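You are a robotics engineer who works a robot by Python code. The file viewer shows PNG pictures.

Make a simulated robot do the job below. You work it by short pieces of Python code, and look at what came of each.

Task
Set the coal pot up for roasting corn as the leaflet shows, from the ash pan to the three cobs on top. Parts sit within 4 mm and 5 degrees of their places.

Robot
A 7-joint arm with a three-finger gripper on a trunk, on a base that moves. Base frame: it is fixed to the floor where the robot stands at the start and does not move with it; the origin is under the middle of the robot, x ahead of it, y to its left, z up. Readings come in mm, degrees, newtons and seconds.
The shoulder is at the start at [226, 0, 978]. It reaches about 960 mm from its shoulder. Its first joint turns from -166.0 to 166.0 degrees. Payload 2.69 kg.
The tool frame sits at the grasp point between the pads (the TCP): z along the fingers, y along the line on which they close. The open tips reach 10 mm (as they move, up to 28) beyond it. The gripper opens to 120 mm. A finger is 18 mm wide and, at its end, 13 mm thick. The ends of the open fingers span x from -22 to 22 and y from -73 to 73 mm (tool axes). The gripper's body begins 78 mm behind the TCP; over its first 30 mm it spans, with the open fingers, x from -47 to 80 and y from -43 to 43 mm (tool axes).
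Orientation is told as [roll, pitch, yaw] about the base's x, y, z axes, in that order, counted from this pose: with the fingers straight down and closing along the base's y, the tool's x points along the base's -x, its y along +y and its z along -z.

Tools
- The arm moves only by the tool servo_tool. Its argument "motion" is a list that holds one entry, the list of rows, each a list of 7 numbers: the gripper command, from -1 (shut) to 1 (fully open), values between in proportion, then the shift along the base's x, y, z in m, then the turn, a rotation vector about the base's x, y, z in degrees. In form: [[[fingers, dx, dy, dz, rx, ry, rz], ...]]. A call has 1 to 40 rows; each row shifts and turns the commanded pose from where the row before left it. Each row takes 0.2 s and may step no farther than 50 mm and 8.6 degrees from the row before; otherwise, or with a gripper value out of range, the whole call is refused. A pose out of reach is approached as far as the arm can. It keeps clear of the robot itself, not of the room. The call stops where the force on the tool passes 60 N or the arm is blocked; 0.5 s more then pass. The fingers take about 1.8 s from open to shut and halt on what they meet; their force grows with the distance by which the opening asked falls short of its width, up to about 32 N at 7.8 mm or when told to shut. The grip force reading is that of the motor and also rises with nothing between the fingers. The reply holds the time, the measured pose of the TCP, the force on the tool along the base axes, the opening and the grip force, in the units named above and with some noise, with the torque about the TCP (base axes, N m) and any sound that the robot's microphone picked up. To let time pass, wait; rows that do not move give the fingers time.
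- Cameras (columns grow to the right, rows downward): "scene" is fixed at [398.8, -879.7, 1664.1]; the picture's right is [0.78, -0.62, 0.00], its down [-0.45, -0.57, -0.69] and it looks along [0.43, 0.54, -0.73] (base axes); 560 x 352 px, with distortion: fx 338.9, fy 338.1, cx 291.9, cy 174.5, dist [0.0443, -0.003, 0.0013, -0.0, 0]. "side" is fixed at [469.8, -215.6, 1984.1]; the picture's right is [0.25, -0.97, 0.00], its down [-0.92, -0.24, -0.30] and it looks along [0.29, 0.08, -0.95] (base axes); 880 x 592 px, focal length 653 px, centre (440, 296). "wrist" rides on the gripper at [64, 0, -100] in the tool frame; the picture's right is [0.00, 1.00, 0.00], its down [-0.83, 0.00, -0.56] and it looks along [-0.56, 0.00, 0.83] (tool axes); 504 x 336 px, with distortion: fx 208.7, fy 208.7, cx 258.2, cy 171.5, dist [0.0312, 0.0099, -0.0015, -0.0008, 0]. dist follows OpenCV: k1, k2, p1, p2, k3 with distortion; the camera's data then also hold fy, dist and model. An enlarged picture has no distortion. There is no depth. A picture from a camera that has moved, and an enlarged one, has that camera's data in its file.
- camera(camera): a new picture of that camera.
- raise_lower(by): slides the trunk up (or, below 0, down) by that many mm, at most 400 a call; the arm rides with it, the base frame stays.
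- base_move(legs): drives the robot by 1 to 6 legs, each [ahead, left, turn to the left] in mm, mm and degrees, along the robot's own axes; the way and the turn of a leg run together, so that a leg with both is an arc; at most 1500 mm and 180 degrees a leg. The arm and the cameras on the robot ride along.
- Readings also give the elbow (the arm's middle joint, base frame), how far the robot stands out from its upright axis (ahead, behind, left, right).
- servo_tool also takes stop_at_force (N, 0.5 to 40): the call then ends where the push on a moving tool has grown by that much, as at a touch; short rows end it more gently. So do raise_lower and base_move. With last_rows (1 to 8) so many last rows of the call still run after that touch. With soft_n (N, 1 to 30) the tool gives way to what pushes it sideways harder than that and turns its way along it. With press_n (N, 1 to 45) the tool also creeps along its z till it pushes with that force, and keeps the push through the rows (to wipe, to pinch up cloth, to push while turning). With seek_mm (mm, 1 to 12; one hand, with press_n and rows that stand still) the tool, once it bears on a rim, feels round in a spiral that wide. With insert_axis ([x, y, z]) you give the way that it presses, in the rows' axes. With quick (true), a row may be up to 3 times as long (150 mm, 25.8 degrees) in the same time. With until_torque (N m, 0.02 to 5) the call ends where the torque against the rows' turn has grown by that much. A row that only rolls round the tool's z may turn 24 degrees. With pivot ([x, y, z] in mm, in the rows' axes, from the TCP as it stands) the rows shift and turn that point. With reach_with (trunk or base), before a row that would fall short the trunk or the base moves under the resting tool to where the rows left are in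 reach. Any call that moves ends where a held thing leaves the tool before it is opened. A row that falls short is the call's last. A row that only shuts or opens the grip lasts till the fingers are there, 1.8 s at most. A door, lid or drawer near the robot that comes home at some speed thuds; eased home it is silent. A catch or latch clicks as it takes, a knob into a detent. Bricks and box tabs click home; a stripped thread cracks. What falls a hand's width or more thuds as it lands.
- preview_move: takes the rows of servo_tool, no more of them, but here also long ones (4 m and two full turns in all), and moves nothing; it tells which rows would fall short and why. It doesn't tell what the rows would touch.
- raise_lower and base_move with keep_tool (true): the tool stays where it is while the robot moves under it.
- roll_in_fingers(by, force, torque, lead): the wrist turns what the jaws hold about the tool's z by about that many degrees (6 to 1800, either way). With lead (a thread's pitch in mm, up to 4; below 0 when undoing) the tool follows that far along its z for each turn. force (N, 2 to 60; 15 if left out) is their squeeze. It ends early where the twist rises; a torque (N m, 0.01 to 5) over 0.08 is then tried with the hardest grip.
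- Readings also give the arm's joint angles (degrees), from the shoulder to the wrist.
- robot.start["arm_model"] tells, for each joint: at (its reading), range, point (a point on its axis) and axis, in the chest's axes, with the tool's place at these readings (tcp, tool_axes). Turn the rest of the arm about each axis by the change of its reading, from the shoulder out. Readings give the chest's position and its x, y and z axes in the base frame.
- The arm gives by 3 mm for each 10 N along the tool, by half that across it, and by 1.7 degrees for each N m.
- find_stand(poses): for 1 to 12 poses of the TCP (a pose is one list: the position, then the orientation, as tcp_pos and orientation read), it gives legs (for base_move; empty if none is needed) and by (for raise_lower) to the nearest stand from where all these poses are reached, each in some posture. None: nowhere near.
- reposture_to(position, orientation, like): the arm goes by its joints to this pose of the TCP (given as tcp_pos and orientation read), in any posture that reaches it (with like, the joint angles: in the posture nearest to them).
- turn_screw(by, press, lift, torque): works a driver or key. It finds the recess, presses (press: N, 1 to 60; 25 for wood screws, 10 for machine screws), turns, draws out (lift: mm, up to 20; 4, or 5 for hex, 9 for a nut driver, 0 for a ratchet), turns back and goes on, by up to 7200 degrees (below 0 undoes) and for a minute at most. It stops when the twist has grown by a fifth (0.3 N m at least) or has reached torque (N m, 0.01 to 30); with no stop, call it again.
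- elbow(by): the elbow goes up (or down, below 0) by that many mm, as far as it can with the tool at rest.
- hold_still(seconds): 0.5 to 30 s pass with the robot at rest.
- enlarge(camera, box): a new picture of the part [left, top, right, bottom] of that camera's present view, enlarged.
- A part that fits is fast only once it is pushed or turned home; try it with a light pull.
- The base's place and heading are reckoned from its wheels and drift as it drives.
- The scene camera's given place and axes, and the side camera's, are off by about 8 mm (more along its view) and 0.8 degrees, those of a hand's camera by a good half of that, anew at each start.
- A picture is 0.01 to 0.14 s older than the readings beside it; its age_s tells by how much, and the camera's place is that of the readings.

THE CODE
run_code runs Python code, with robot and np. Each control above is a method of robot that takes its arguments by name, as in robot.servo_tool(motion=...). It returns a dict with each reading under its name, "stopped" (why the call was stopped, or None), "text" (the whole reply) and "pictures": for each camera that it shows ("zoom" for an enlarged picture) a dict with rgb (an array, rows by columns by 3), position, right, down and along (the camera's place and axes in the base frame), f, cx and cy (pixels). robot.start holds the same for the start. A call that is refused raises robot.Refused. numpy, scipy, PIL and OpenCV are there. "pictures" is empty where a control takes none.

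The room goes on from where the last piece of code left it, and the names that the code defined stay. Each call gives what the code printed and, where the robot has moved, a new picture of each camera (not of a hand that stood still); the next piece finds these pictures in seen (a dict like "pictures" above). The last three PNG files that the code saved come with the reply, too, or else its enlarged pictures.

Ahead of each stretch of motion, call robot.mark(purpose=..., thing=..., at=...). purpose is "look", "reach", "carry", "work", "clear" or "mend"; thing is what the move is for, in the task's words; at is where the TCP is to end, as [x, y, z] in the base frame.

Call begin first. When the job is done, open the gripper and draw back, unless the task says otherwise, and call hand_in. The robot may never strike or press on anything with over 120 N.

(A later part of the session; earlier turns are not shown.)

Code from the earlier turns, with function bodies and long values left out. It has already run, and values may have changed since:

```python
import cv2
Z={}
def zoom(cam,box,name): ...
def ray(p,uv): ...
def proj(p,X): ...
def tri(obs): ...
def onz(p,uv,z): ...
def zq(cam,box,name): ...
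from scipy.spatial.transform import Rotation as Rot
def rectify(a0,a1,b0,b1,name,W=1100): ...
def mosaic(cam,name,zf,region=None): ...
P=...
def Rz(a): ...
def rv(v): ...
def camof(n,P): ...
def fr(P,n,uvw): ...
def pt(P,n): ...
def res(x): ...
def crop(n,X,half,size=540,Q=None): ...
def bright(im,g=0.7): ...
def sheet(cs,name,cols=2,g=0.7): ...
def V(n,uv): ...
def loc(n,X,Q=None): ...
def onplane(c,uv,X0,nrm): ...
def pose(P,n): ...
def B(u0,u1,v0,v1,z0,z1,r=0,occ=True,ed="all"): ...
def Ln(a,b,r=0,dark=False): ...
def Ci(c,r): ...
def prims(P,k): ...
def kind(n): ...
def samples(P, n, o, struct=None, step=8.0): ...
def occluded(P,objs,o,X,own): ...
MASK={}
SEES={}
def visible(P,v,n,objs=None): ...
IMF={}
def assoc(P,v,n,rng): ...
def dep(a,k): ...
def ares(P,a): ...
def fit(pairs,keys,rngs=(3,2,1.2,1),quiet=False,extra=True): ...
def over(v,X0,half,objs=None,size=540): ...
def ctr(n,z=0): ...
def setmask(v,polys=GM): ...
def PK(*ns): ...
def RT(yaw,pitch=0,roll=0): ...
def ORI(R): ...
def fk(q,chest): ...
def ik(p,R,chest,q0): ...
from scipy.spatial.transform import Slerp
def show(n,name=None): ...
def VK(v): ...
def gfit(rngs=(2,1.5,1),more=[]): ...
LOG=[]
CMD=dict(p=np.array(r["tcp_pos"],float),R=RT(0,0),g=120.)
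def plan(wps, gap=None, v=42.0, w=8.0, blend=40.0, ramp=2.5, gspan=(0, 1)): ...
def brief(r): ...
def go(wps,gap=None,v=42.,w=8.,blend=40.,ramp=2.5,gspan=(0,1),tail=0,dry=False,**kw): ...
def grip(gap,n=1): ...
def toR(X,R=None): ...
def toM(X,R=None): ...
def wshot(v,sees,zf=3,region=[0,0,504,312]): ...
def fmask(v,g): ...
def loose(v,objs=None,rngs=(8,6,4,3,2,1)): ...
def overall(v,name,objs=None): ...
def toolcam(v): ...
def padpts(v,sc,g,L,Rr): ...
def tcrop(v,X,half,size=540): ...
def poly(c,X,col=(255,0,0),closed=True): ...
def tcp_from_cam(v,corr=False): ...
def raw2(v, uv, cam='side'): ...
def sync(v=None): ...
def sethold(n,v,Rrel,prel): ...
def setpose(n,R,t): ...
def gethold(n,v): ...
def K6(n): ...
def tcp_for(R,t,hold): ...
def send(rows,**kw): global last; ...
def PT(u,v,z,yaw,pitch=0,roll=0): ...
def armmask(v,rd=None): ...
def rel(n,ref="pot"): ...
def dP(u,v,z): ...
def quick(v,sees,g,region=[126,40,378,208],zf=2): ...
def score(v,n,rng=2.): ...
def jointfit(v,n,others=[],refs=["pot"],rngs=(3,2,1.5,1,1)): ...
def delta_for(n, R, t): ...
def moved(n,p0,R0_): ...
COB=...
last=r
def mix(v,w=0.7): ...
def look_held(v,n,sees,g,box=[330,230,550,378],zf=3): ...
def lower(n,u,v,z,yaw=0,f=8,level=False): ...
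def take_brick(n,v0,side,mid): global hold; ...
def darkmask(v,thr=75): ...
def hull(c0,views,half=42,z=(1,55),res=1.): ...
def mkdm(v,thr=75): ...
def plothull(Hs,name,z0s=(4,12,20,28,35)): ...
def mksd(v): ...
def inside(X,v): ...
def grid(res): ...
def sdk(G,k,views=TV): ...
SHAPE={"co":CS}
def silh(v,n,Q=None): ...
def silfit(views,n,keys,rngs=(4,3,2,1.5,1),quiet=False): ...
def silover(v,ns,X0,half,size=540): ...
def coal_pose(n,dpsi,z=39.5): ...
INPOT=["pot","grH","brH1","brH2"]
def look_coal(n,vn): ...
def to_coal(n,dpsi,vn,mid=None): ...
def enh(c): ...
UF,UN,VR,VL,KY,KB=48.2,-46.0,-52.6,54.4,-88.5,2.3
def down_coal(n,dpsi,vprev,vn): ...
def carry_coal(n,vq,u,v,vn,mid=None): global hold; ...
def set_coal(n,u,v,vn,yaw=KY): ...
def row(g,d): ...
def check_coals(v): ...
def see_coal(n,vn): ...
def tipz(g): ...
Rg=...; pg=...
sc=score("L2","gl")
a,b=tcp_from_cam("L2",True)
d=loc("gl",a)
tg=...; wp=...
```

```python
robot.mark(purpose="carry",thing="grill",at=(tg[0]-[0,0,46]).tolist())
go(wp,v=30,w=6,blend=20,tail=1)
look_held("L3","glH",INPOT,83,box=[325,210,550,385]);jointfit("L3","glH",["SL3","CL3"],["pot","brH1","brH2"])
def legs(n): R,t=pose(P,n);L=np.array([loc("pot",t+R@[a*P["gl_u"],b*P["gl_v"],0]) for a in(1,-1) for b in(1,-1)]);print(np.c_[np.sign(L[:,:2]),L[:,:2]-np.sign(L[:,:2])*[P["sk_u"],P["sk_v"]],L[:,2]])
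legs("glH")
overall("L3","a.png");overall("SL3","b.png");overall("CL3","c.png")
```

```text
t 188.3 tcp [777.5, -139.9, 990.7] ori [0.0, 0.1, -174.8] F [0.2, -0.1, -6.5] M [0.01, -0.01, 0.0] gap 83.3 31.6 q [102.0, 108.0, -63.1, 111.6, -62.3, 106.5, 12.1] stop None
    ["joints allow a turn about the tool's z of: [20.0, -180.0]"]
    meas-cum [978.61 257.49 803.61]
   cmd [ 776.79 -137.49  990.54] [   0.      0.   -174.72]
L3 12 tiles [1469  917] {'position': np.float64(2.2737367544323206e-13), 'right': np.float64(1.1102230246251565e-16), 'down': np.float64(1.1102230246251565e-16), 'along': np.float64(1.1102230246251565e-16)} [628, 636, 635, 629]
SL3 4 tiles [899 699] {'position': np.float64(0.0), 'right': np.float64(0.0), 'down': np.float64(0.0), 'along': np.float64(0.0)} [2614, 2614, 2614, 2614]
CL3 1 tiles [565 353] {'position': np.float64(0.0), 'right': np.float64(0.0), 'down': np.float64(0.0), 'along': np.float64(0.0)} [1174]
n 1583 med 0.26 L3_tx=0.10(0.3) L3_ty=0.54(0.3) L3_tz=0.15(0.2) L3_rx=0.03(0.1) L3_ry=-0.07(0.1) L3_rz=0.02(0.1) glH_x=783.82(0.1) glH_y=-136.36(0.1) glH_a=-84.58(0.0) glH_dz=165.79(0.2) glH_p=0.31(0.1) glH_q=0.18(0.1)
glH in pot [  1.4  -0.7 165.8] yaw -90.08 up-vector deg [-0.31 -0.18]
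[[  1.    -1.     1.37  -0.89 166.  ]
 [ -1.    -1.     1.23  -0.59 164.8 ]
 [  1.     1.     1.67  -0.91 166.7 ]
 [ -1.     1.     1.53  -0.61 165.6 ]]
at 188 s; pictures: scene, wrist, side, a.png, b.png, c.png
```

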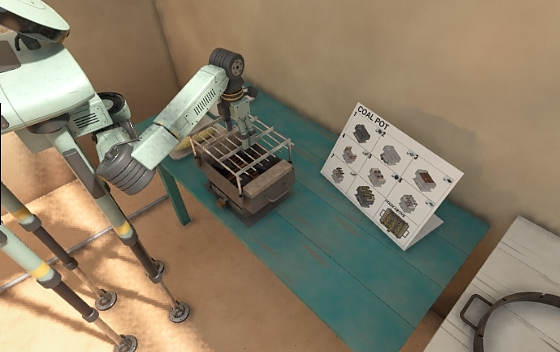

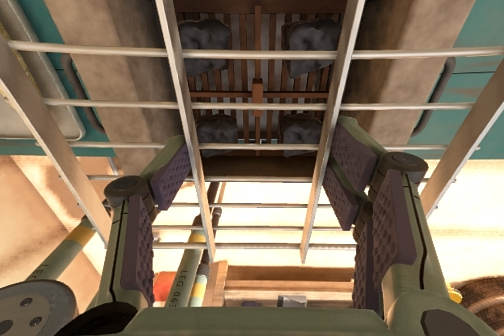

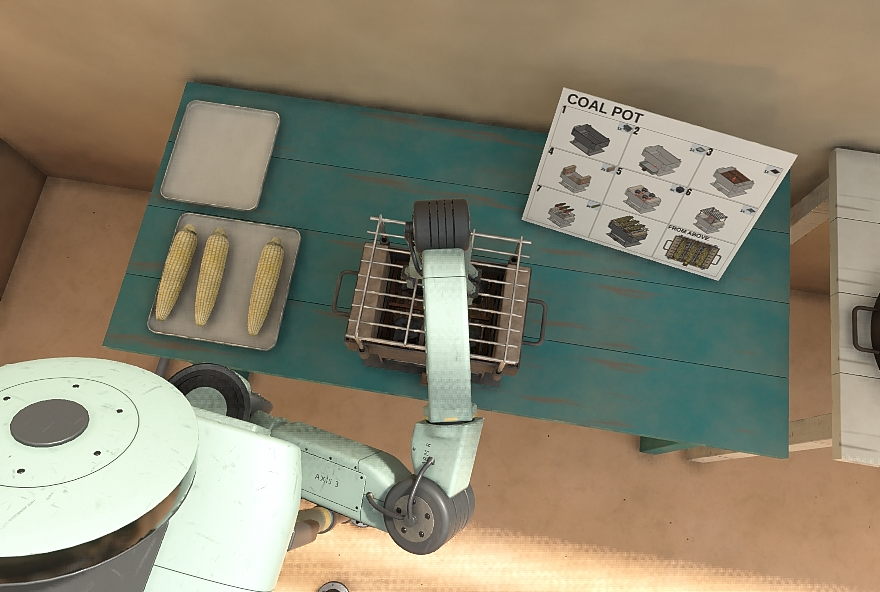

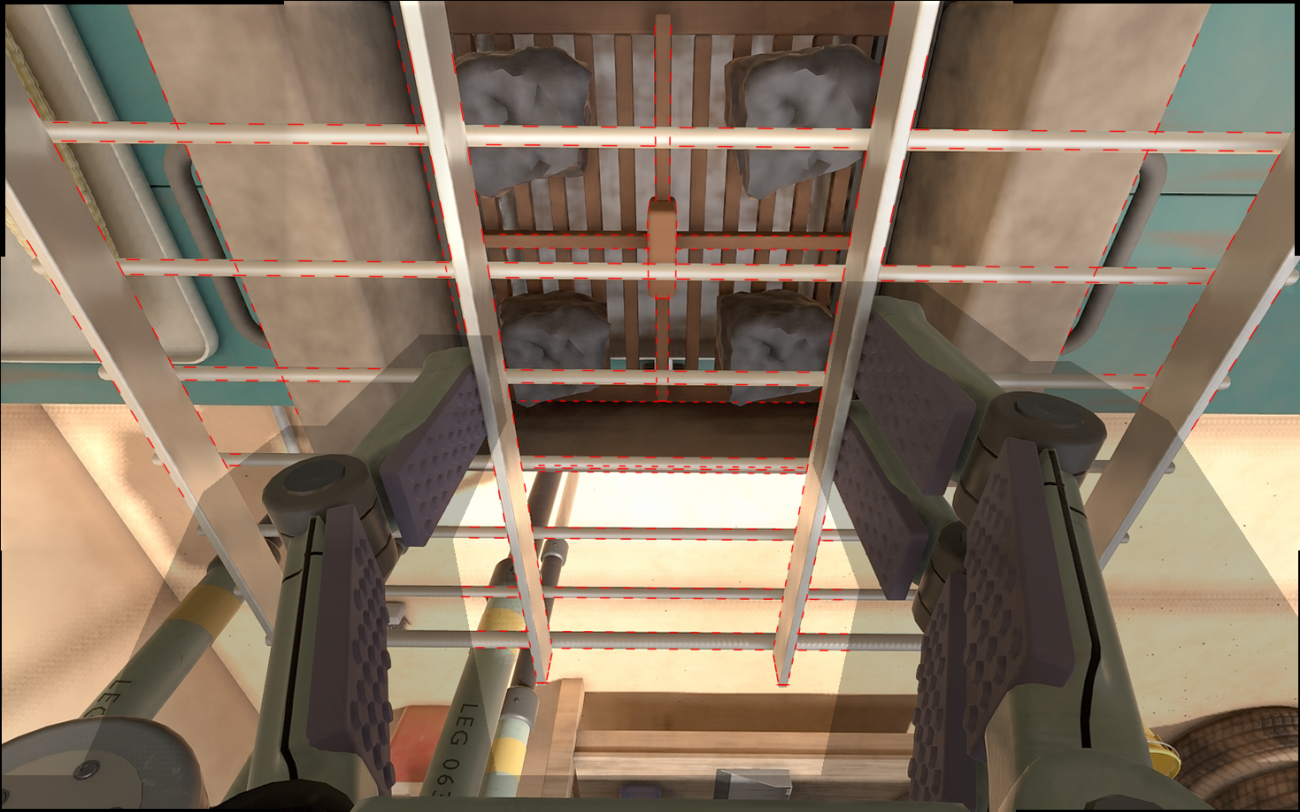

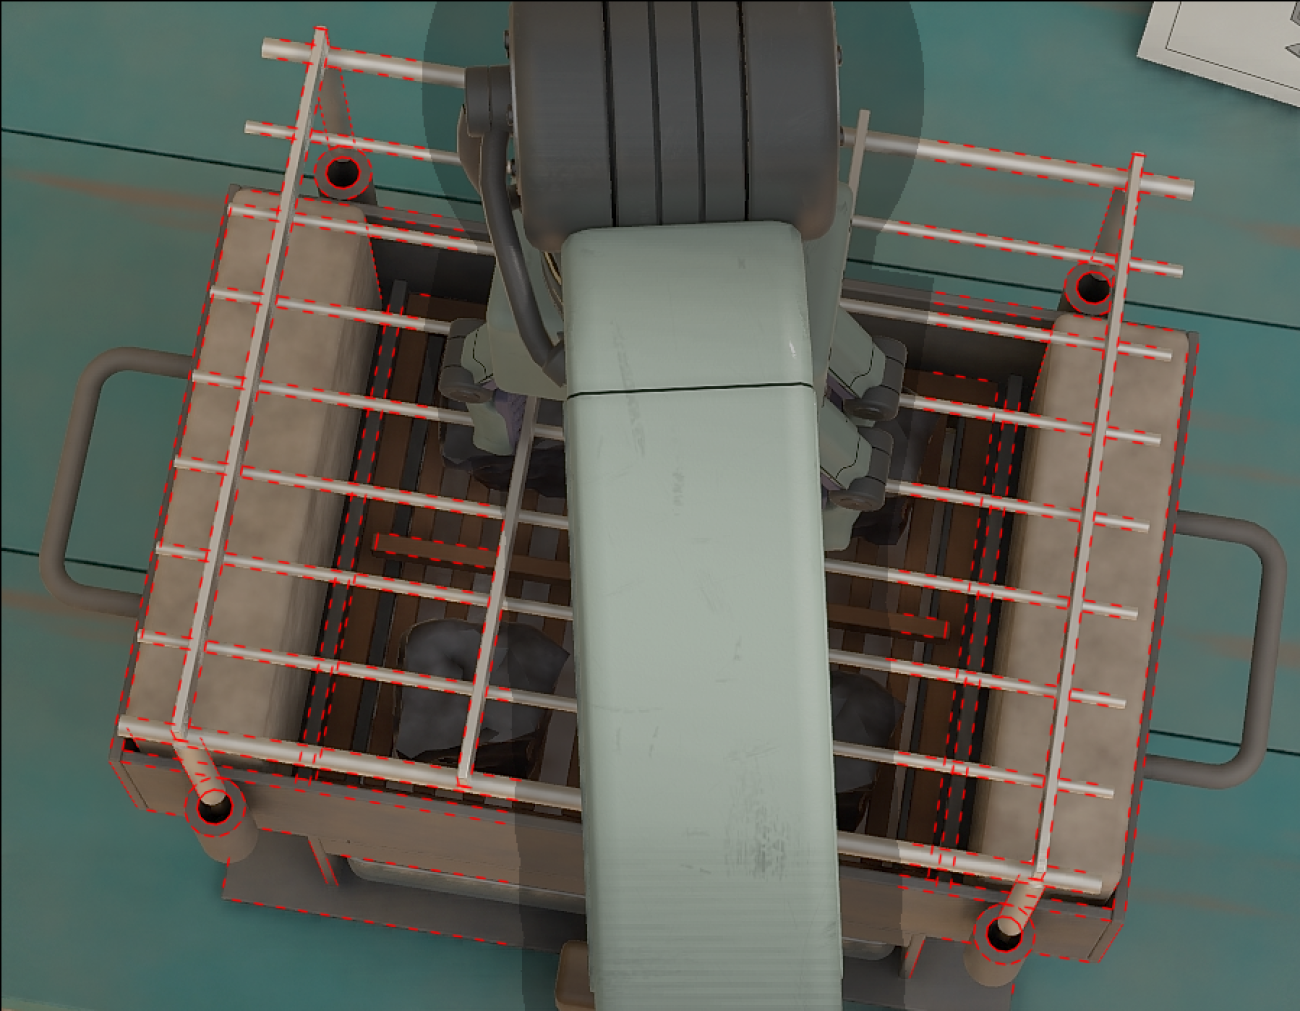

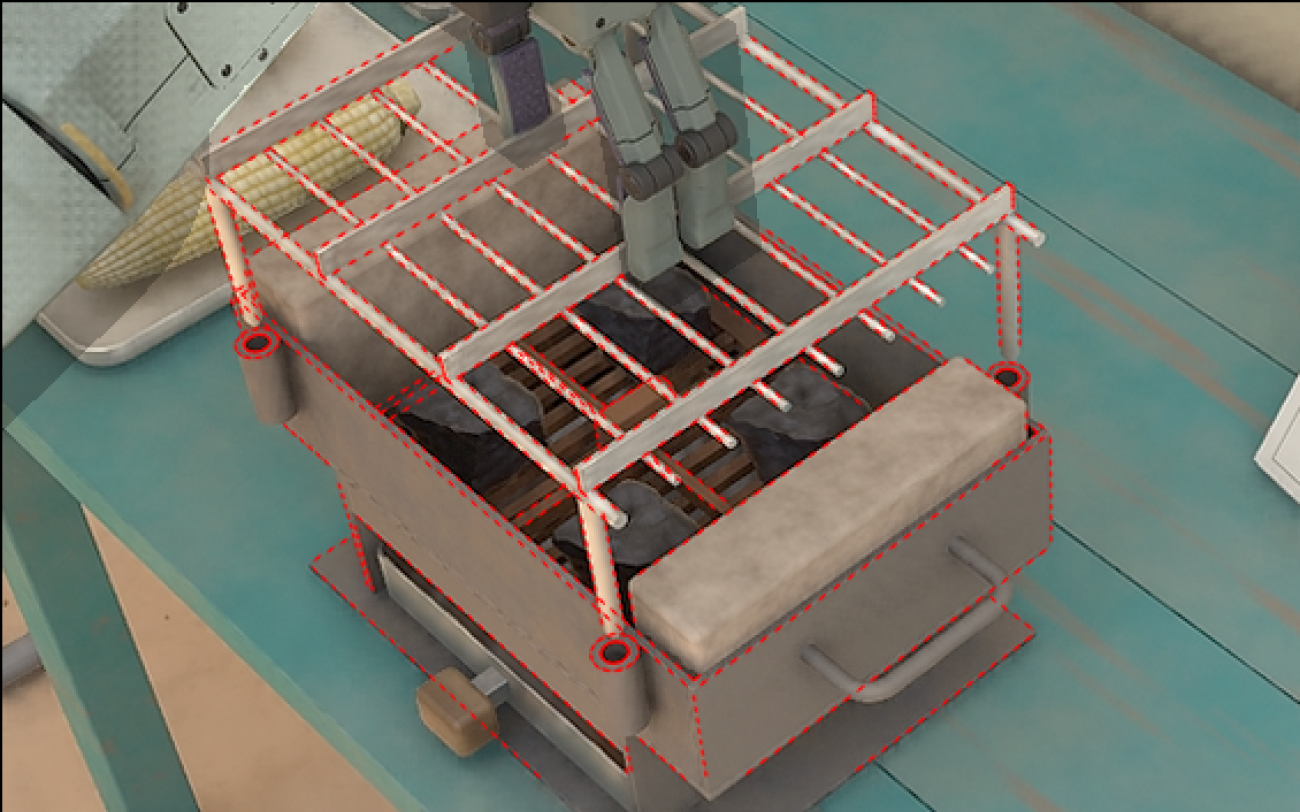

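```python
hold=gethold("glH","L3")
a,b=delta_for("glH",Rz(P["pot_a"]-90),fr(P,"pot",[0,0,114]));d=a-CMD["p"];w=Rot.from_matrix(b@CMD["R"].T).as_rotvec(degrees=True)
st=[2,2,2.5,2.5,2.5,2.5,3,4,5,5,5,4,3,2.5,2,2,2]
rows=[[-1,(d[0]/2000 if i<2 else 0),(d[1]/2000 if i<2 else 0),-s/1000]+((w/2).tolist() if i<2 else [0,0,0]) for i,s in enumerate(st)]
r=send(rows+[[-1,0,0,0,0,0,0]]*2,stop_at_force=8);CMD.update(p=np.array([a[0],a[1],r["tcp_pos"][2]-.5]),R=b)
look_held("L4","glH",INPOT,83,box=[325,210,550,385],zf=2);jointfit("L4","glH",["SL4","CL4"],["pot","brH1","brH2"]);legs("glH")
overall("CL4","c.png")
```

```text
t 192.4 tcp [775.7, -139.8, 943.5] ori [0.2, -0.4, -174.7] F [-0.3, 0.1, -5.1] M [-0.09, -0.02, -0.02] gap 83.3 31.7 q [104.2, 107.9, -69.1, 116.4, -64.4, 99.9, 11.8] stop stopped in row 18: the force on the tool changed by as much as was asked; the commanded pose now lies on the row's line, as far along as the tool got
    ["joints allow a turn about the tool's z of: [20.0, -190.0]", "stopped in row 18: the force on the tool changed by as much as was asked; the commanded pose now lies on the row's line, as far along as the tool got"]
    meas-cum [977.75 256.62 807.91]
L4 6 tiles [981 611] {'position': np.float64(2.842170943040401e-14), 'right': np.float64(1.3877787807814457e-17), 'down': np.float64(1.3877787807814457e-17), 'along': np.float64(0.0)} [422, 423, 422, 416]
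SL4 4 tiles [899 699] {'position': np.float64(0.0), 'right': np.float64(0.0), 'down': np.float64(0.0), 'along': np.float64(0.0)} [2614, 2614, 2614, 2614]
CL4 1 tiles [565 353] {'position': np.float64(0.0), 'right': np.float64(0.0), 'down': np.float64(0.0), 'along': np.float64(0.0)} [1174]
n 1557 med 0.26 L4_tx=0.30(0.3) L4_ty=0.70(0.3) L4_tz=0.21(0.3) L4_rx=0.03(0.1) L4_ry=-0.07(0.1) L4_rz=-0.05(0.1) glH_x=782.74(0.2) glH_y=-135.88(0.1) glH_a=-84.58(0.0) glH_dz=118.63(0.2) glH_p=0.23(0.1) glH_q=0.01(0.1)
glH in pot [  0.4  -0.1 118.6] yaw -90.08 up-vector deg [-0.23 -0.01]
[[  1.    -1.     0.27  -0.29 119.  ]
 [ -1.    -1.     0.13   0.01 118.2 ]
 [  1.     1.     0.67  -0.31 119.1 ]
 [ -1.     1.     0.53  -0.01 118.2 ]]
at 192 s; pictures: scene, wrist, side, c.png
```

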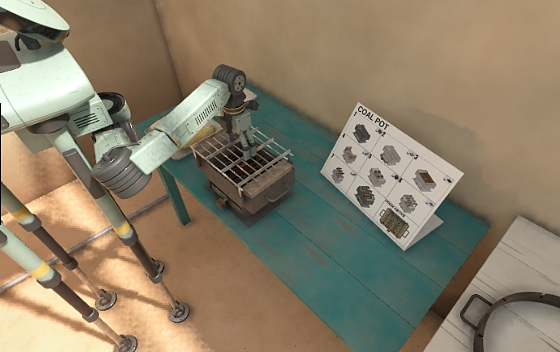

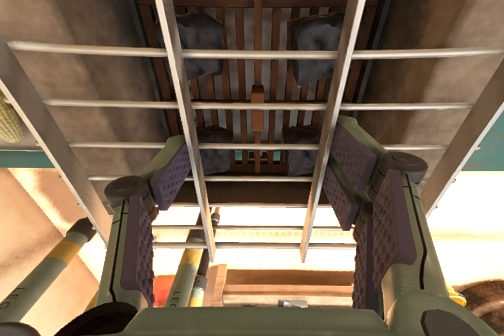

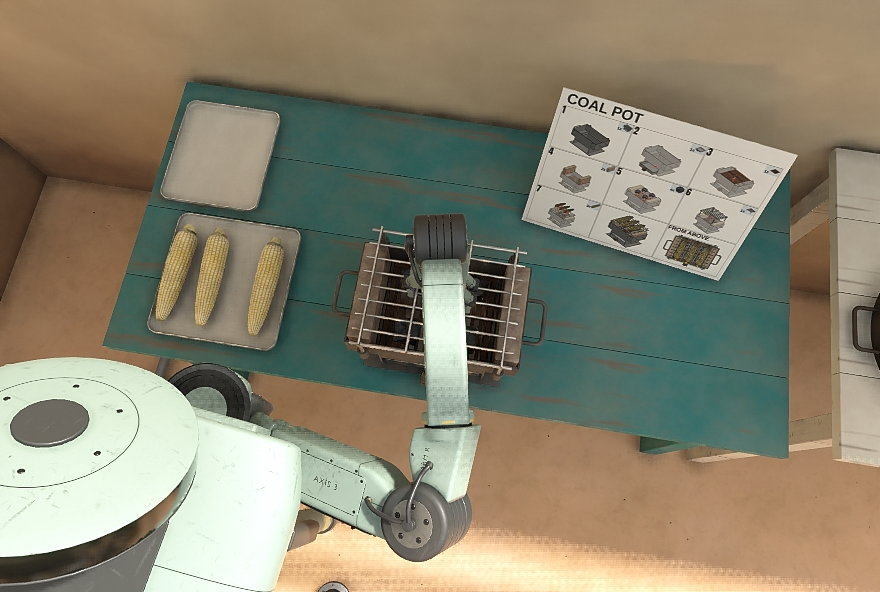

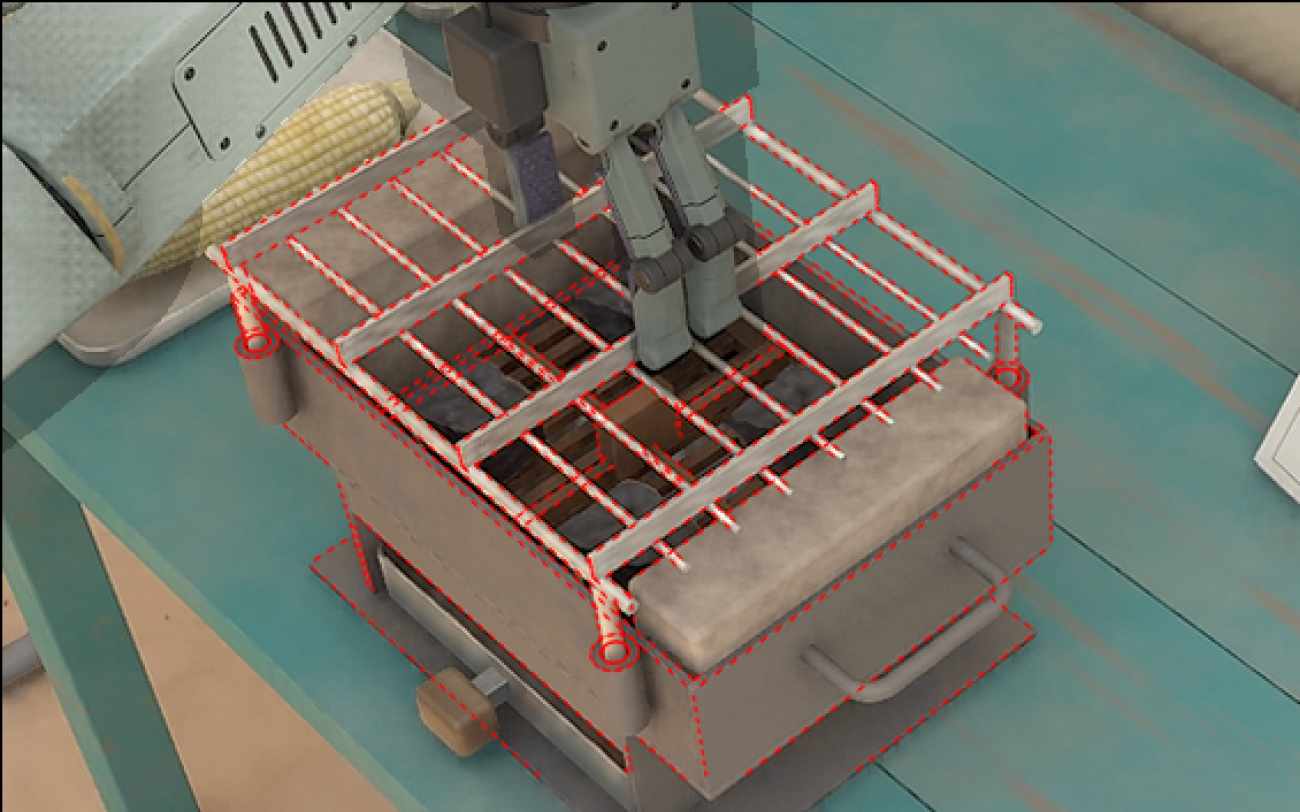

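```python
us=np.array([-103,-88,-85,-78,-71,-26,0,26,51.6,78,91.6,100,102.8]);rs=np.array([10,12.6,14.2,19.1,21.1,21.6,21.2,20.5,18,14.1,9.7,5.3,1])
uu=np.arange(-102.5,102.9,1.);th=np.radians(np.arange(0,360,3))
SHAPE["cb"]=np.array([[u,r_*np.cos(t),r_*np.sin(t)] for u,r_ in zip(uu,np.interp(uu,us,rs)) for t in th]+[[-102.5,r_*np.cos(t),r_*np.sin(t)] for r_ in range(0,10) for t in th])
mosaic("side","Sb",5,[135,210,311,345]);SEES["Sb"]=[]
for i,(a,b) in enumerate(COB):
    n="cb%d"%i;c=(a[0]+b[0])/2;d=a[0]-b[0];P.update({n+"_x":c[0],n+"_y":c[1],n+"_dz":24.,n+"_a":np.degrees(np.arctan2(d[1],d[0]))})
    silfit(["Sb","C0","W0"],n,PK(n)+[n+"_dz",n+"_q"])
CB=["cb0","cb1","cb2"]
sheet([silover(v,CB,ctr("cb1"),150,600) for v in("Sb","C0")],"a.png",2,1)
print("rim",tri([V("S0",(97,324)),(camof("B0",P),np.array((293,850))*Z["B0"]["rgb"].shape[1]/1300)]))
def cob_pose(n): return toR(fr(P,n,[-8,0,P[n+"_dz"]+20.3]),RT(P[n+"_a"]-180))
def cob_wp(n):
    pg,Rg=cob_pose(n);p0=CMD["p"];y0=ORI(CMD["R"])[2];y0=y0-360 if y0>0 else y0;y1=ORI(Rg)[2]
    e=p0.copy();e[2]=1012;m=p0+(pg-p0)*.8;m[2]=1005;m[0]+=25
    if n=="cb0": e[2]=m[2]=985
    return [(e,None),(m,RT(y0+(y1-y0)*.5)),(pg+[0,0,75],Rg),(pg+[0,0,48],Rg)]
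go(cob_wp("cb0"),gap=58,gspan=(.3,.7),blend=22,dry=True);
```

```text
Sb 2 tiles [879 676] {'position': np.float64(0.0), 'right': np.float64(0.0), 'down': np.float64(0.0), 'along': np.float64(0.0)} [3267, 3267]
cb0 n 582 score 0.92 cb0_x=764.1 cb0_y=221.2 cb0_a=-174.5 cb0_dz=26.8 cb0_q=0.3
cb1 n 582 score 0.90 cb1_x=755.6 cb1_y=332.5 cb1_a=-171.2 cb1_dz=26.7 cb1_q=0.5
cb2 n 442 score 0.85 cb2_x=746.3 cb2_y=403.7 cb2_a=-176.2 cb2_dz=26.9 cb2_q=0.5
rim (array([738.9, 437.7, 699.7]), [11.3, 11.3])
27 rows; every row is in reach
at 192 s; pictures: scene, wrist, side, a.png
```

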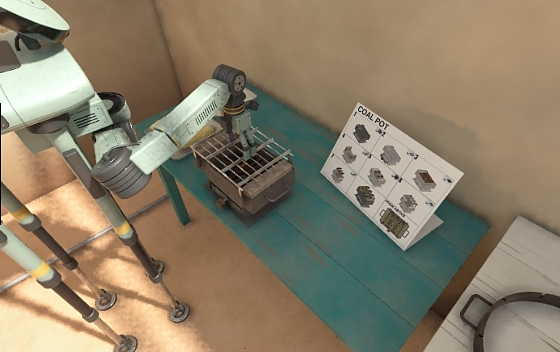

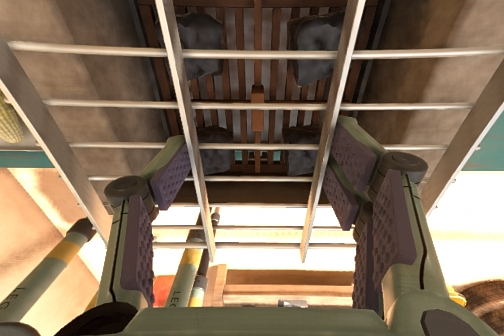

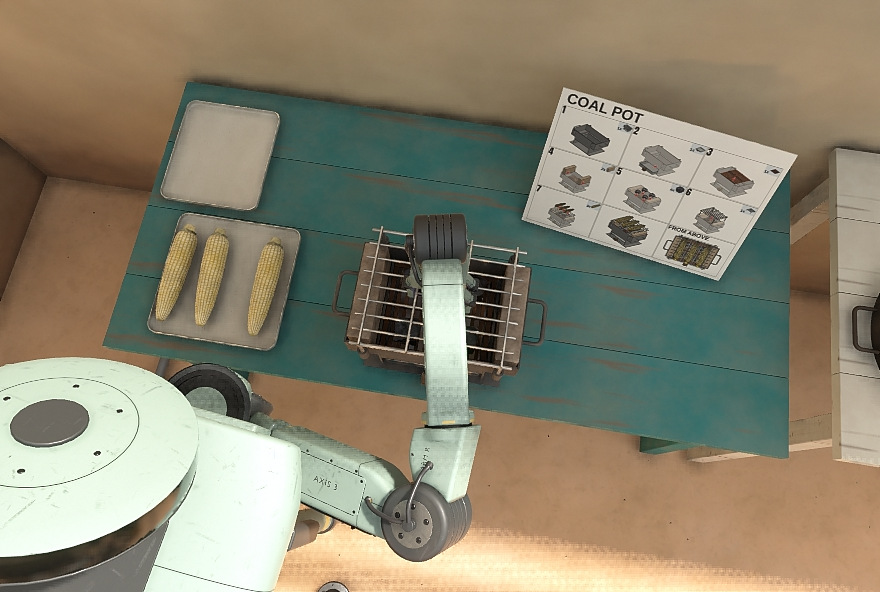

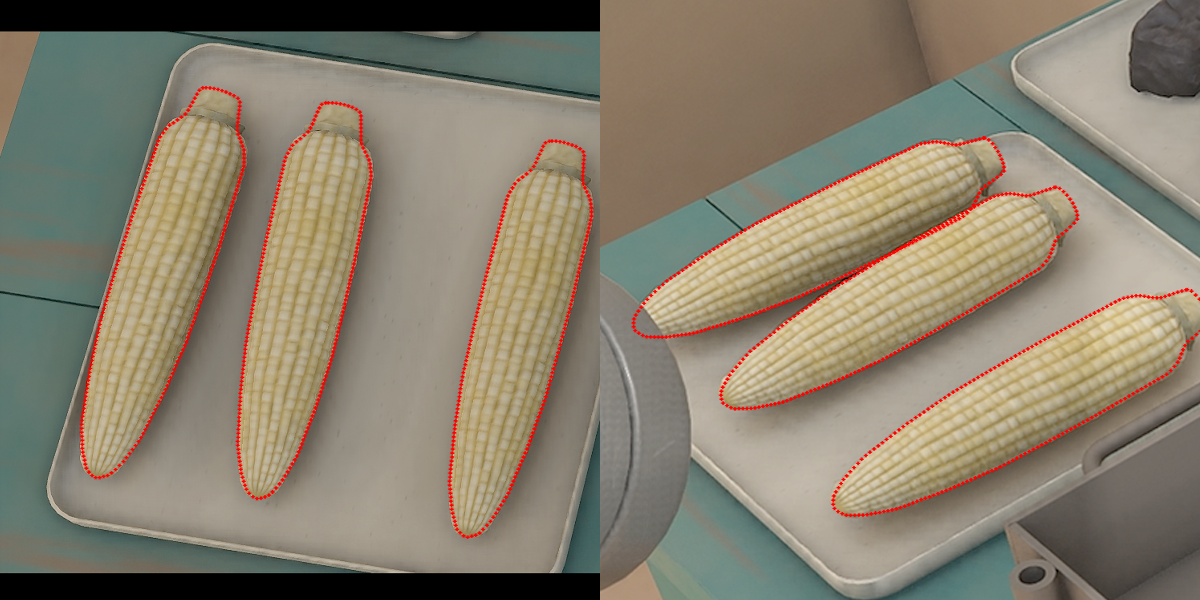

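```python
robot.mark(purpose="clear",thing="grill",at=(CMD["p"]+[0,0,40]).tolist());grip(97)
def see_cob(n,vn):
    wshot(vn,["tb"],zf=2,region=[126,0,378,300]);fmask(vn,last["finger_gap"])
    sc=silfit([vn],n,PK(n));a,b=tcp_from_cam(vn,True);d=loc(n,a);print(d,(ORI(b)[2]-P[n+"_a"])%360)
    sheet([silover(vn,[n],ctr(n),110)],"b.png",1,1);return sc>.5 and np.abs(d[:2]-[-8,0]).max()<5
def to_cob(n,vn):
    robot.mark(purpose="reach",thing="cob",at=cob_pose(n)[0].tolist())
    go(cob_wp(n),gap=58,gspan=(.3,.7),blend=22);return see_cob(n,vn)
print(to_cob("cb0","M1"))
ONTOP=INPOT+["glH"]
def fixed(v):
    mosaic("side","S"+v,4,[330,222,550,370]);SEES["S"+v]=ONTOP;armmask("S"+v);IMF.pop("S"+v,None)
    mosaic("scene","C"+v,4,[175,112,315,200]);SEES["C"+v]=ONTOP;armmask("C"+v);IMF.pop("C"+v,None)
fixed("20");fit([("S20","glH"),("C20","glH")],K6("glH"),rngs=(1.5,1,1));rel("glH");overall("S20","c.png")
```

```text
t 193.2 tcp [775.7, -139.8, 943.5] ori [0.2, -0.4, -174.7] F [-0.3, 0.3, 1.3] M [-0.01, -0.01, 0.03] gap 96.7 0.0 q [104.1, 107.9, -69.1, 116.4, -64.5, 99.9, 11.8] stop None
    ['mean force: [-0.14, 0.0, -1.43]', "joints allow a turn about the tool's z of: [20.0, -190.0]"]
    meas-cum [977.75 256.62 807.91]
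t 199.0 tcp [768.1, 218.0, 813.9] ori [0.0, 0.1, 5.3] F [0.2, 0.0, 0.4] M [0.02, -0.01, -0.02] gap 57.6 0.1 q [51.9, 94.0, -77.7, 141.4, -77.8, 94.7, -95.6] stop None
    ["joints allow a turn about the tool's z of: [270.0, -80.0]"]
    meas-cum [978.07 257.63 807.61]
   cmd [767.92 220.27 813.7 ] [0.   0.   5.27]
M1 2 tiles [506 588] {'position': np.float64(0.0), 'right': np.float64(0.0), 'down': np.float64(0.0), 'along': np.float64(0.0)} [423, 415]
cb0 n 170 score 0.95 cb0_x=766.3 cb0_y=220.6 cb0_a=-174.4
[-6.2  1.3 93.6] 179.8846204208574
True
S20 1 tiles [879 591] {'position': np.float64(0.0), 'right': np.float64(0.0), 'down': np.float64(0.0), 'along': np.float64(0.0)} [2614]
C20 1 tiles [563 352] {'position': np.float64(0.0), 'right': np.float64(0.0), 'down': np.float64(0.0), 'along': np.float64(0.0)} [1346]
n 1000 med 0.25 glH_x=782.71(0.2) glH_y=-136.05(0.2) glH_a=-84.59(0.1) glH_dz=118.67(0.3) glH_p=0.17(0.1) glH_q=-0.08(0.2)
glH in pot [  0.4  -0.3 118.7] yaw -90.09 up-vector deg [-0.17  0.08]
at 199 s; pictures: scene, wrist, side, b.png, c.png
```

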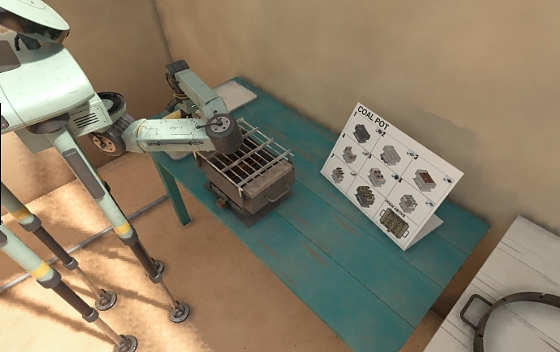

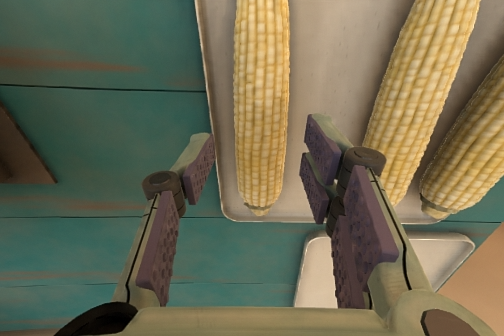

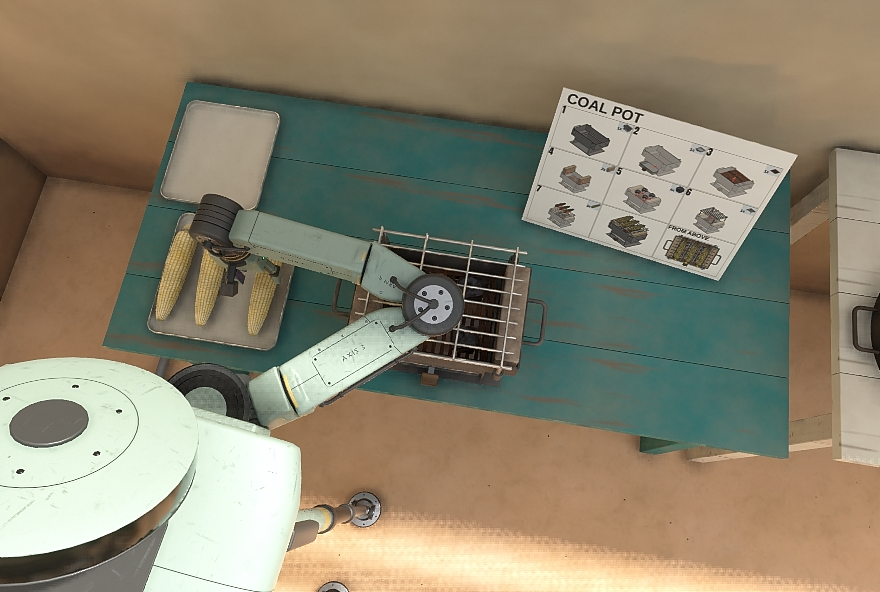

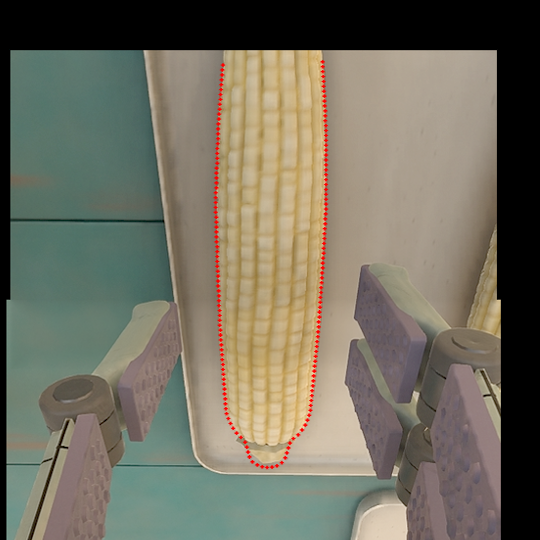

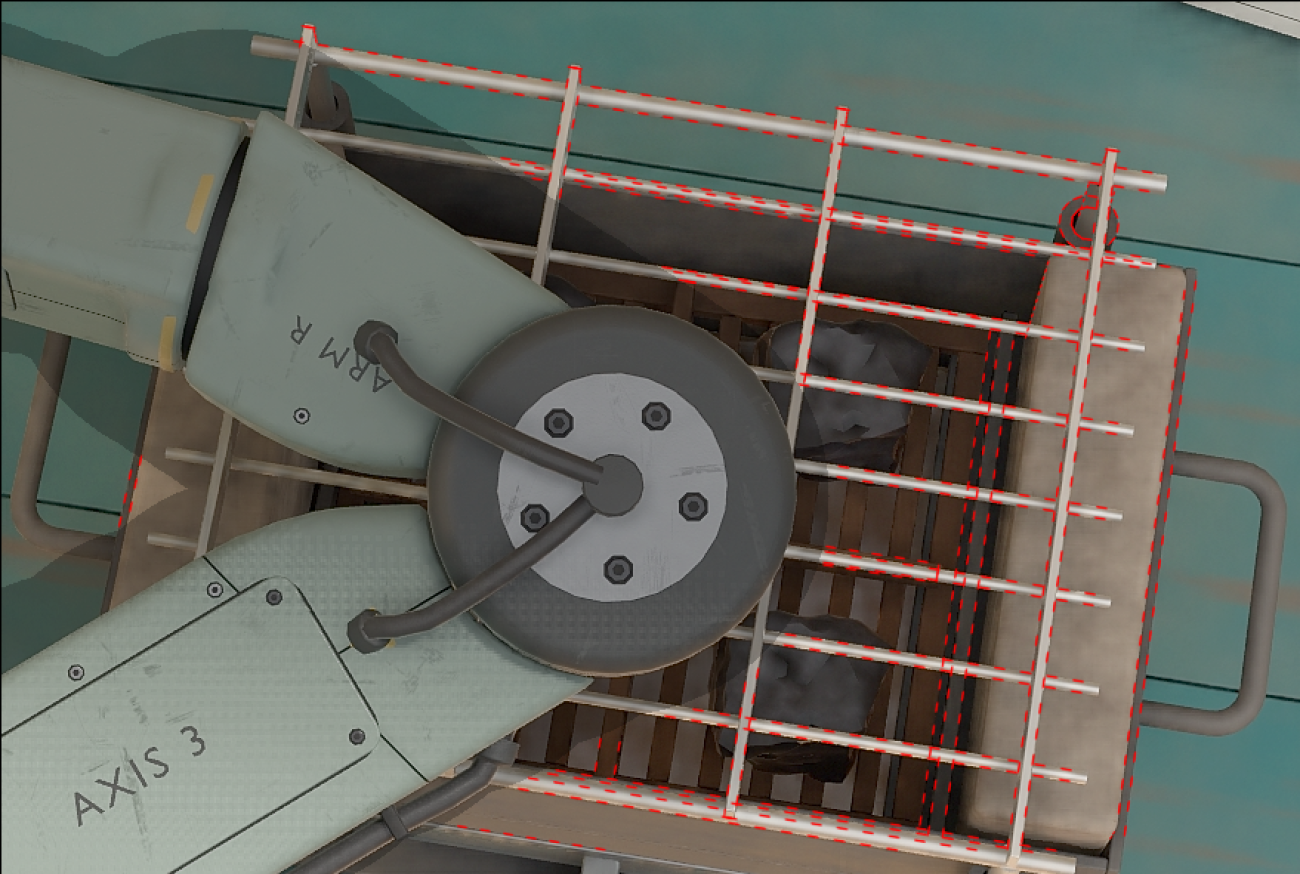

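```python
for l in LOG[-14:]: print(l["tcp_pos"],l["elbow"],l["chest position"][2])
p=zoom("scene",[170,90,290,170],"a")
```

```text
[723.2, -91.7, 852.8] [382.1, -216.4, 1047.0] 979.8
[969.0, 344.0, 808.7] [805.5, 29.8, 1114.5] 979.6
[970.6, 344.3, 757.9] [810.8, 42.0, 1112.9] 979.6
[969.5, 343.5, 758.6] [810.7, 41.2, 1115.3] 979.7
[824.3, -83.0, 886.5] [494.6, -227.7, 1073.8] 982.0
[819.5, -80.7, 851.6] [493.6, -227.6, 1060.0] 982.0
[820.3, -80.8, 850.8] [493.6, -227.6, 1060.0] 981.9
[1045.7, 63.0, 869.2] [738.9, -123.8, 1052.1] 981.4
[1045.6, 61.2, 824.1] [740.9, -126.6, 1032.8] 981.4
[1045.5, 61.0, 824.0] [740.9, -126.6, 1032.8] 981.3
[777.5, -139.9, 990.7] [445.2, -212.6, 1106.8] 981.6
[775.7, -139.8, 943.5] [430.3, -211.6, 1105.0] 981.4
[775.7, -139.8, 943.5] [430.3, -211.6, 1105.0] 981.6
[768.1, 218.0, 813.9] [730.3, -140.2, 1012.1] 981.9
at 199 s; pictures: a.png
```

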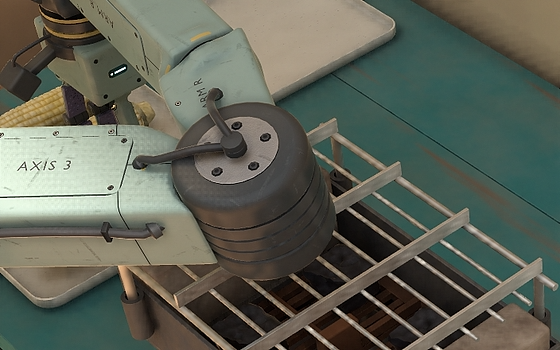

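```python
robot.mark(purpose="reach",thing="cob",at=cob_pose("cb0")[0].tolist())
r=robot.elbow(by=120);brief(r);print(r["elbow"]);last=r;LOG.append({k:v for k,v in r.items() if k!="pictures"})
def down_cob(n,vprev,vn):
    mix(vprev,.7);pg,Rg=cob_pose(n);go([(pg,Rg)],v=20);print("elbow",last["elbow"]);return see_cob(n,vn)
if r["elbow"][2]>1080 and see_cob("cb0","M2"): print(down_cob("cb0","M2","M3"))
```

```text
t 200.1 tcp [767.9, 217.9, 814.0] ori [-0.1, 0.1, 5.3] F [-0.1, 0.2, 0.1] M [-0.02, 0.0, -0.01] gap 57.6 0.0 q [55.3, 114.4, -84.0, 141.4, -69.8, 74.9, -101.3] stop None
[697.7, -127.6, 1133.5]
M2 2 tiles [506 588] {'position': np.float64(0.0), 'right': np.float64(0.0), 'down': np.float64(0.0), 'along': np.float64(0.0)} [423, 415]
cb0 n 170 score 0.95 cb0_x=766.5 cb0_y=220.6 cb0_a=-174.5
[-5.9  1.3 93.7] 179.8433228254077
t 201.6 tcp [770.7, 218.9, 765.0] ori [-0.1, 0.1, 5.0] F [0.2, 0.2, 0.0] M [0.03, -0.04, 0.0] gap 57.6 0.1 q [52.3, 104.5, -90.8, 142.0, -81.5, 78.3, -97.2] stop None
    ["joints allow a turn about the tool's z of: [270.0, -70.0]"]
    meas-cum [978.6  257.66 805.8 ]
   cmd [770.27 219.68 765.7 ] [0.   0.   5.33]
elbow [723.6, -132.4, 1071.1]
M3 2 tiles [506 588] {'position': np.float64(0.0), 'right': np.float64(0.0), 'down': np.float64(0.0), 'along': np.float64(0.0)} [423, 415]
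cb0 n 152 score 0.95 cb0_x=764.1 cb0_y=220.4 cb0_a=-174.5
[-9.9  0.8 46.4] 179.82419006121492
True
at 202 s; pictures: scene, wrist, side, b.png
```

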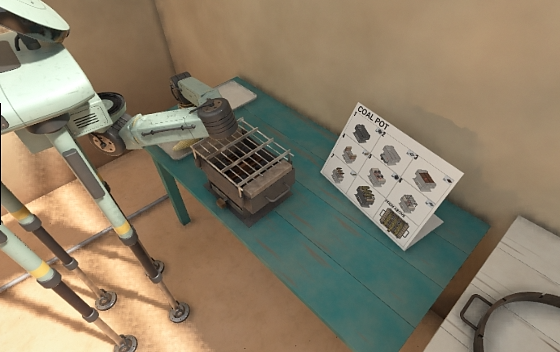

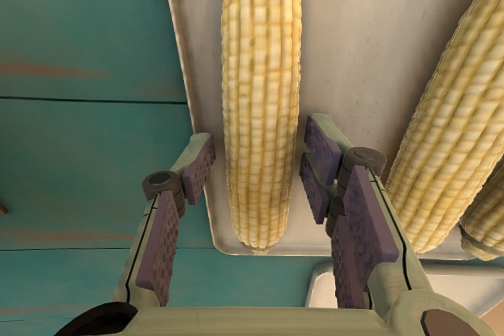

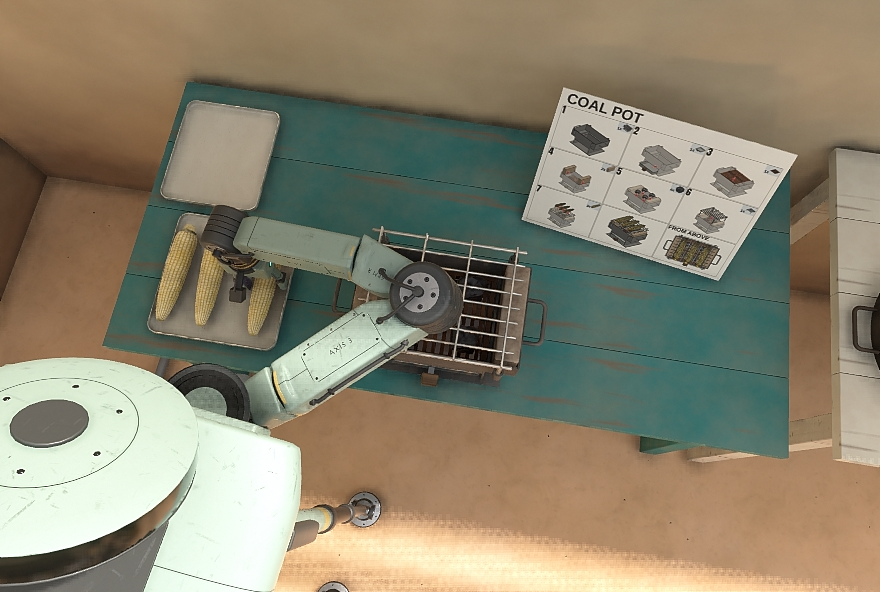

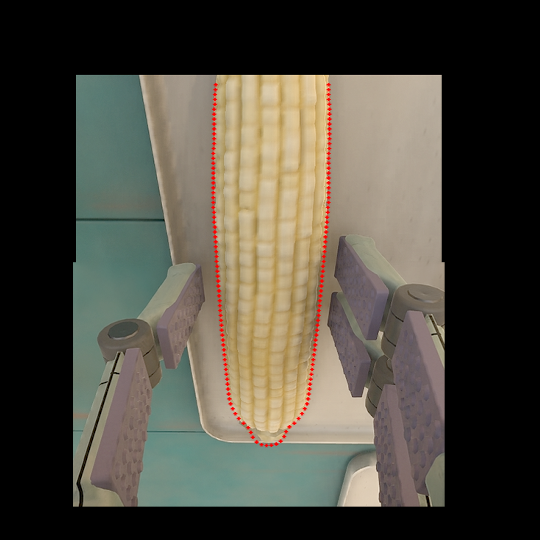

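```python
ZC=118.7+P["gl_zw"]+P["gl_wr"]+23.3
def carry_cob(n,vq,v,vn,trunk=0):
    global hold,last
    hold=gethold(n,vq);grip(36);print("elbow",last["elbow"])
    if not 38<last["finger_gap"]<48: return False
    w=vq+"h";wshot(w,["tb"],zf=2,region=[126,0,378,300]);fmask(w,last["finger_gap"]);silfit([w],n,PK(n),(2,1.5,1));hold=gethold(n,w);print("hold",hold[1],Rot.from_matrix(hold[0]).as_euler("xyz",degrees=True))
    tg=tcp_for(Rz(P["pot_a"])@rv([0,P[n+"_q"],0]),fr(P,"pot",[0.3,v,ZC+22]),hold)
    robot.mark(purpose="carry",thing="cob",at=(tg[0]-[0,0,22]).tolist())
    if trunk:
        z0=last["tcp_pos"][2];last=robot.raise_lower(by=trunk);brief(last);LOG.append({k:v_ for k,v_ in last.items() if k!="pictures"});CMD["p"]=CMD["p"]+[0,0,last["tcp_pos"][2]-z0]
    p0=CMD["p"];y0=ORI(CMD["R"])[2];y1=ORI(tg[1])[2];y1=y1-360 if y1>0 else y1
    m=p0+(tg[0]-p0)*.12;m[2]=1022;m[0]+=28;e=tg[0].copy();e[2]=1022
    wp=([] if trunk else [(p0+[0,0,60],None)])+[(m,RT(y0+(y1-y0)*.35)),(e,tg[1]),tg]
    rows=plan(wp,v=38,blend=20)[0];pv=robot.preview_move(motion=[rows[:40]])["text"];print(len(rows),pv)
    if "every row" not in pv: return False
    go(wp,v=38,blend=20,tail=1);look_cob(n,vn);return True
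def look_cob(n,vn):
    wshot(vn,ONTOP,zf=2);fmask(vn,last["finger_gap"]);sethold(n,vn,*hold);fixed(vn)
    m0=MASK[vn].copy();m=m0.astype(np.uint8)
    for k in [n]+COBS:
        R,t=pose(P,k);X=SHAPE["cb"][::7]*[1.02,1.12,1.12]@R.T+t;c=camof(vn,P);X=X[(X-c["position"])@c["along"]>30];cv2.fillConvexPoly(m,cv2.convexHull(proj(c,X).astype(np.int32)),1)
    MASK[vn]=m>0;loose(vn,["glH","brH1","brH2"],rngs=(3,2,1,1));MASK[vn]=m0;sethold(n,vn,*hold);rel(n)
    silfit([vn,"S"+vn,"C"+vn],n,PK(n)+[n+"_dz",n+"_q"],(3,2,1.5,1));rel(n)
    sheet([silover(k+vn,[n],ctr(n),125) for k in("","S","C")]+[over(vn,ctr(n),130,["glH"])],"a.png",2,1)
COBS=[]
print(carry_cob("cb0","M3",-80.1,"M4",trunk=55))
```

```text
t 202.5 tcp [770.7, 218.9, 765.0] ori [-0.1, 0.1, 5.0] F [-0.3, -0.1, 0.1] M [0.0, 0.02, 0.01] gap 44.3 26.4 q [52.3, 104.5, -90.8, 142.0, -81.5, 78.3, -97.2] stop None
    ['mean force: [-0.02, 0.34, 0.27]', "joints allow a turn about the tool's z of: [270.0, -70.0]"]
    meas-cum [978.6  257.66 805.8 ]
elbow [723.6, -132.4, 1071.1]
M3h 2 tiles [506 588] {'position': np.float64(0.0), 'right': np.float64(0.0), 'down': np.float64(0.0), 'along': np.float64(0.0)} [423, 415]
cb0 n 113 score 0.96 cb0_x=764.2 cb0_y=219.6 cb0_a=-174.7
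hold [ 9.8  -0.12 19.62] [-179.94   -0.34    0.05]
t 203.8 tcp [771.4, 217.9, 819.8] ori [-0.1, 0.1, 5.0] F [0.2, -0.4, -1.5] M [0.05, -0.03, 0.01] gap 44.3 26.6 q [52.3, 104.1, -91.0, 142.0, -81.8, 78.4, -97.0] stop None
26 every row is in reach
t 209.4 tcp [776.0, -218.3, 983.2] ori [0.0, 0.0, -174.8] F [0.0, -0.5, -2.6] M [0.0, 0.0, 0.03] gap 44.3 26.5 q [106.5, 108.9, -76.1, 107.0, -67.8, 97.0, -1.8] stop None
    ["joints allow a turn about the tool's z of: [20.0, -170.0]"]
    meas-cum [979.49 258.38 861.65]
   cmd [ 774.68 -218.24  982.85] [   0.06    0.09 -174.67]
M4 6 tiles [981 611] {'position': np.float64(2.842170943040401e-14), 'right': np.float64(1.1102230246251565e-16), 'down': np.float64(1.1102230246251565e-16), 'along': np.float64(1.1102230246251565e-16)} [422, 423, 422, 416]
SM4 1 tiles [879 591] {'position': np.float64(0.0), 'right': np.float64(0.0), 'down': np.float64(0.0), 'along': np.float64(0.0)} [2614]
CM4 1 tiles [563 352] {'position': np.float64(0.0), 'right': np.float64(0.0), 'down': np.float64(0.0), 'along': np.float64(0.0)} [1346]
n 336 med 0.48 M4_tx=0.16(0.6) M4_ty=1.43(0.5) M4_tz=0.43(0.3) M4_rx=0.01(0.2) M4_ry=-0.13(0.2) M4_rz=0.02(0.1)
cb0 in pot [  1.4 -80.6 244.2] yaw -0.16 up-vector deg [0.31 0.22]
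cb0 n 231 score 0.81 cb0_x=792.7 cb0_y=-215.7 cb0_a=5.3 cb0_dz=243.4 cb0_q=0.3
cb0 in pot [  2.7 -80.5 243.4] yaw -0.25 up-vector deg [0.26 0.22]
True
at 209 s; pictures: scene, wrist, side, a.png
```

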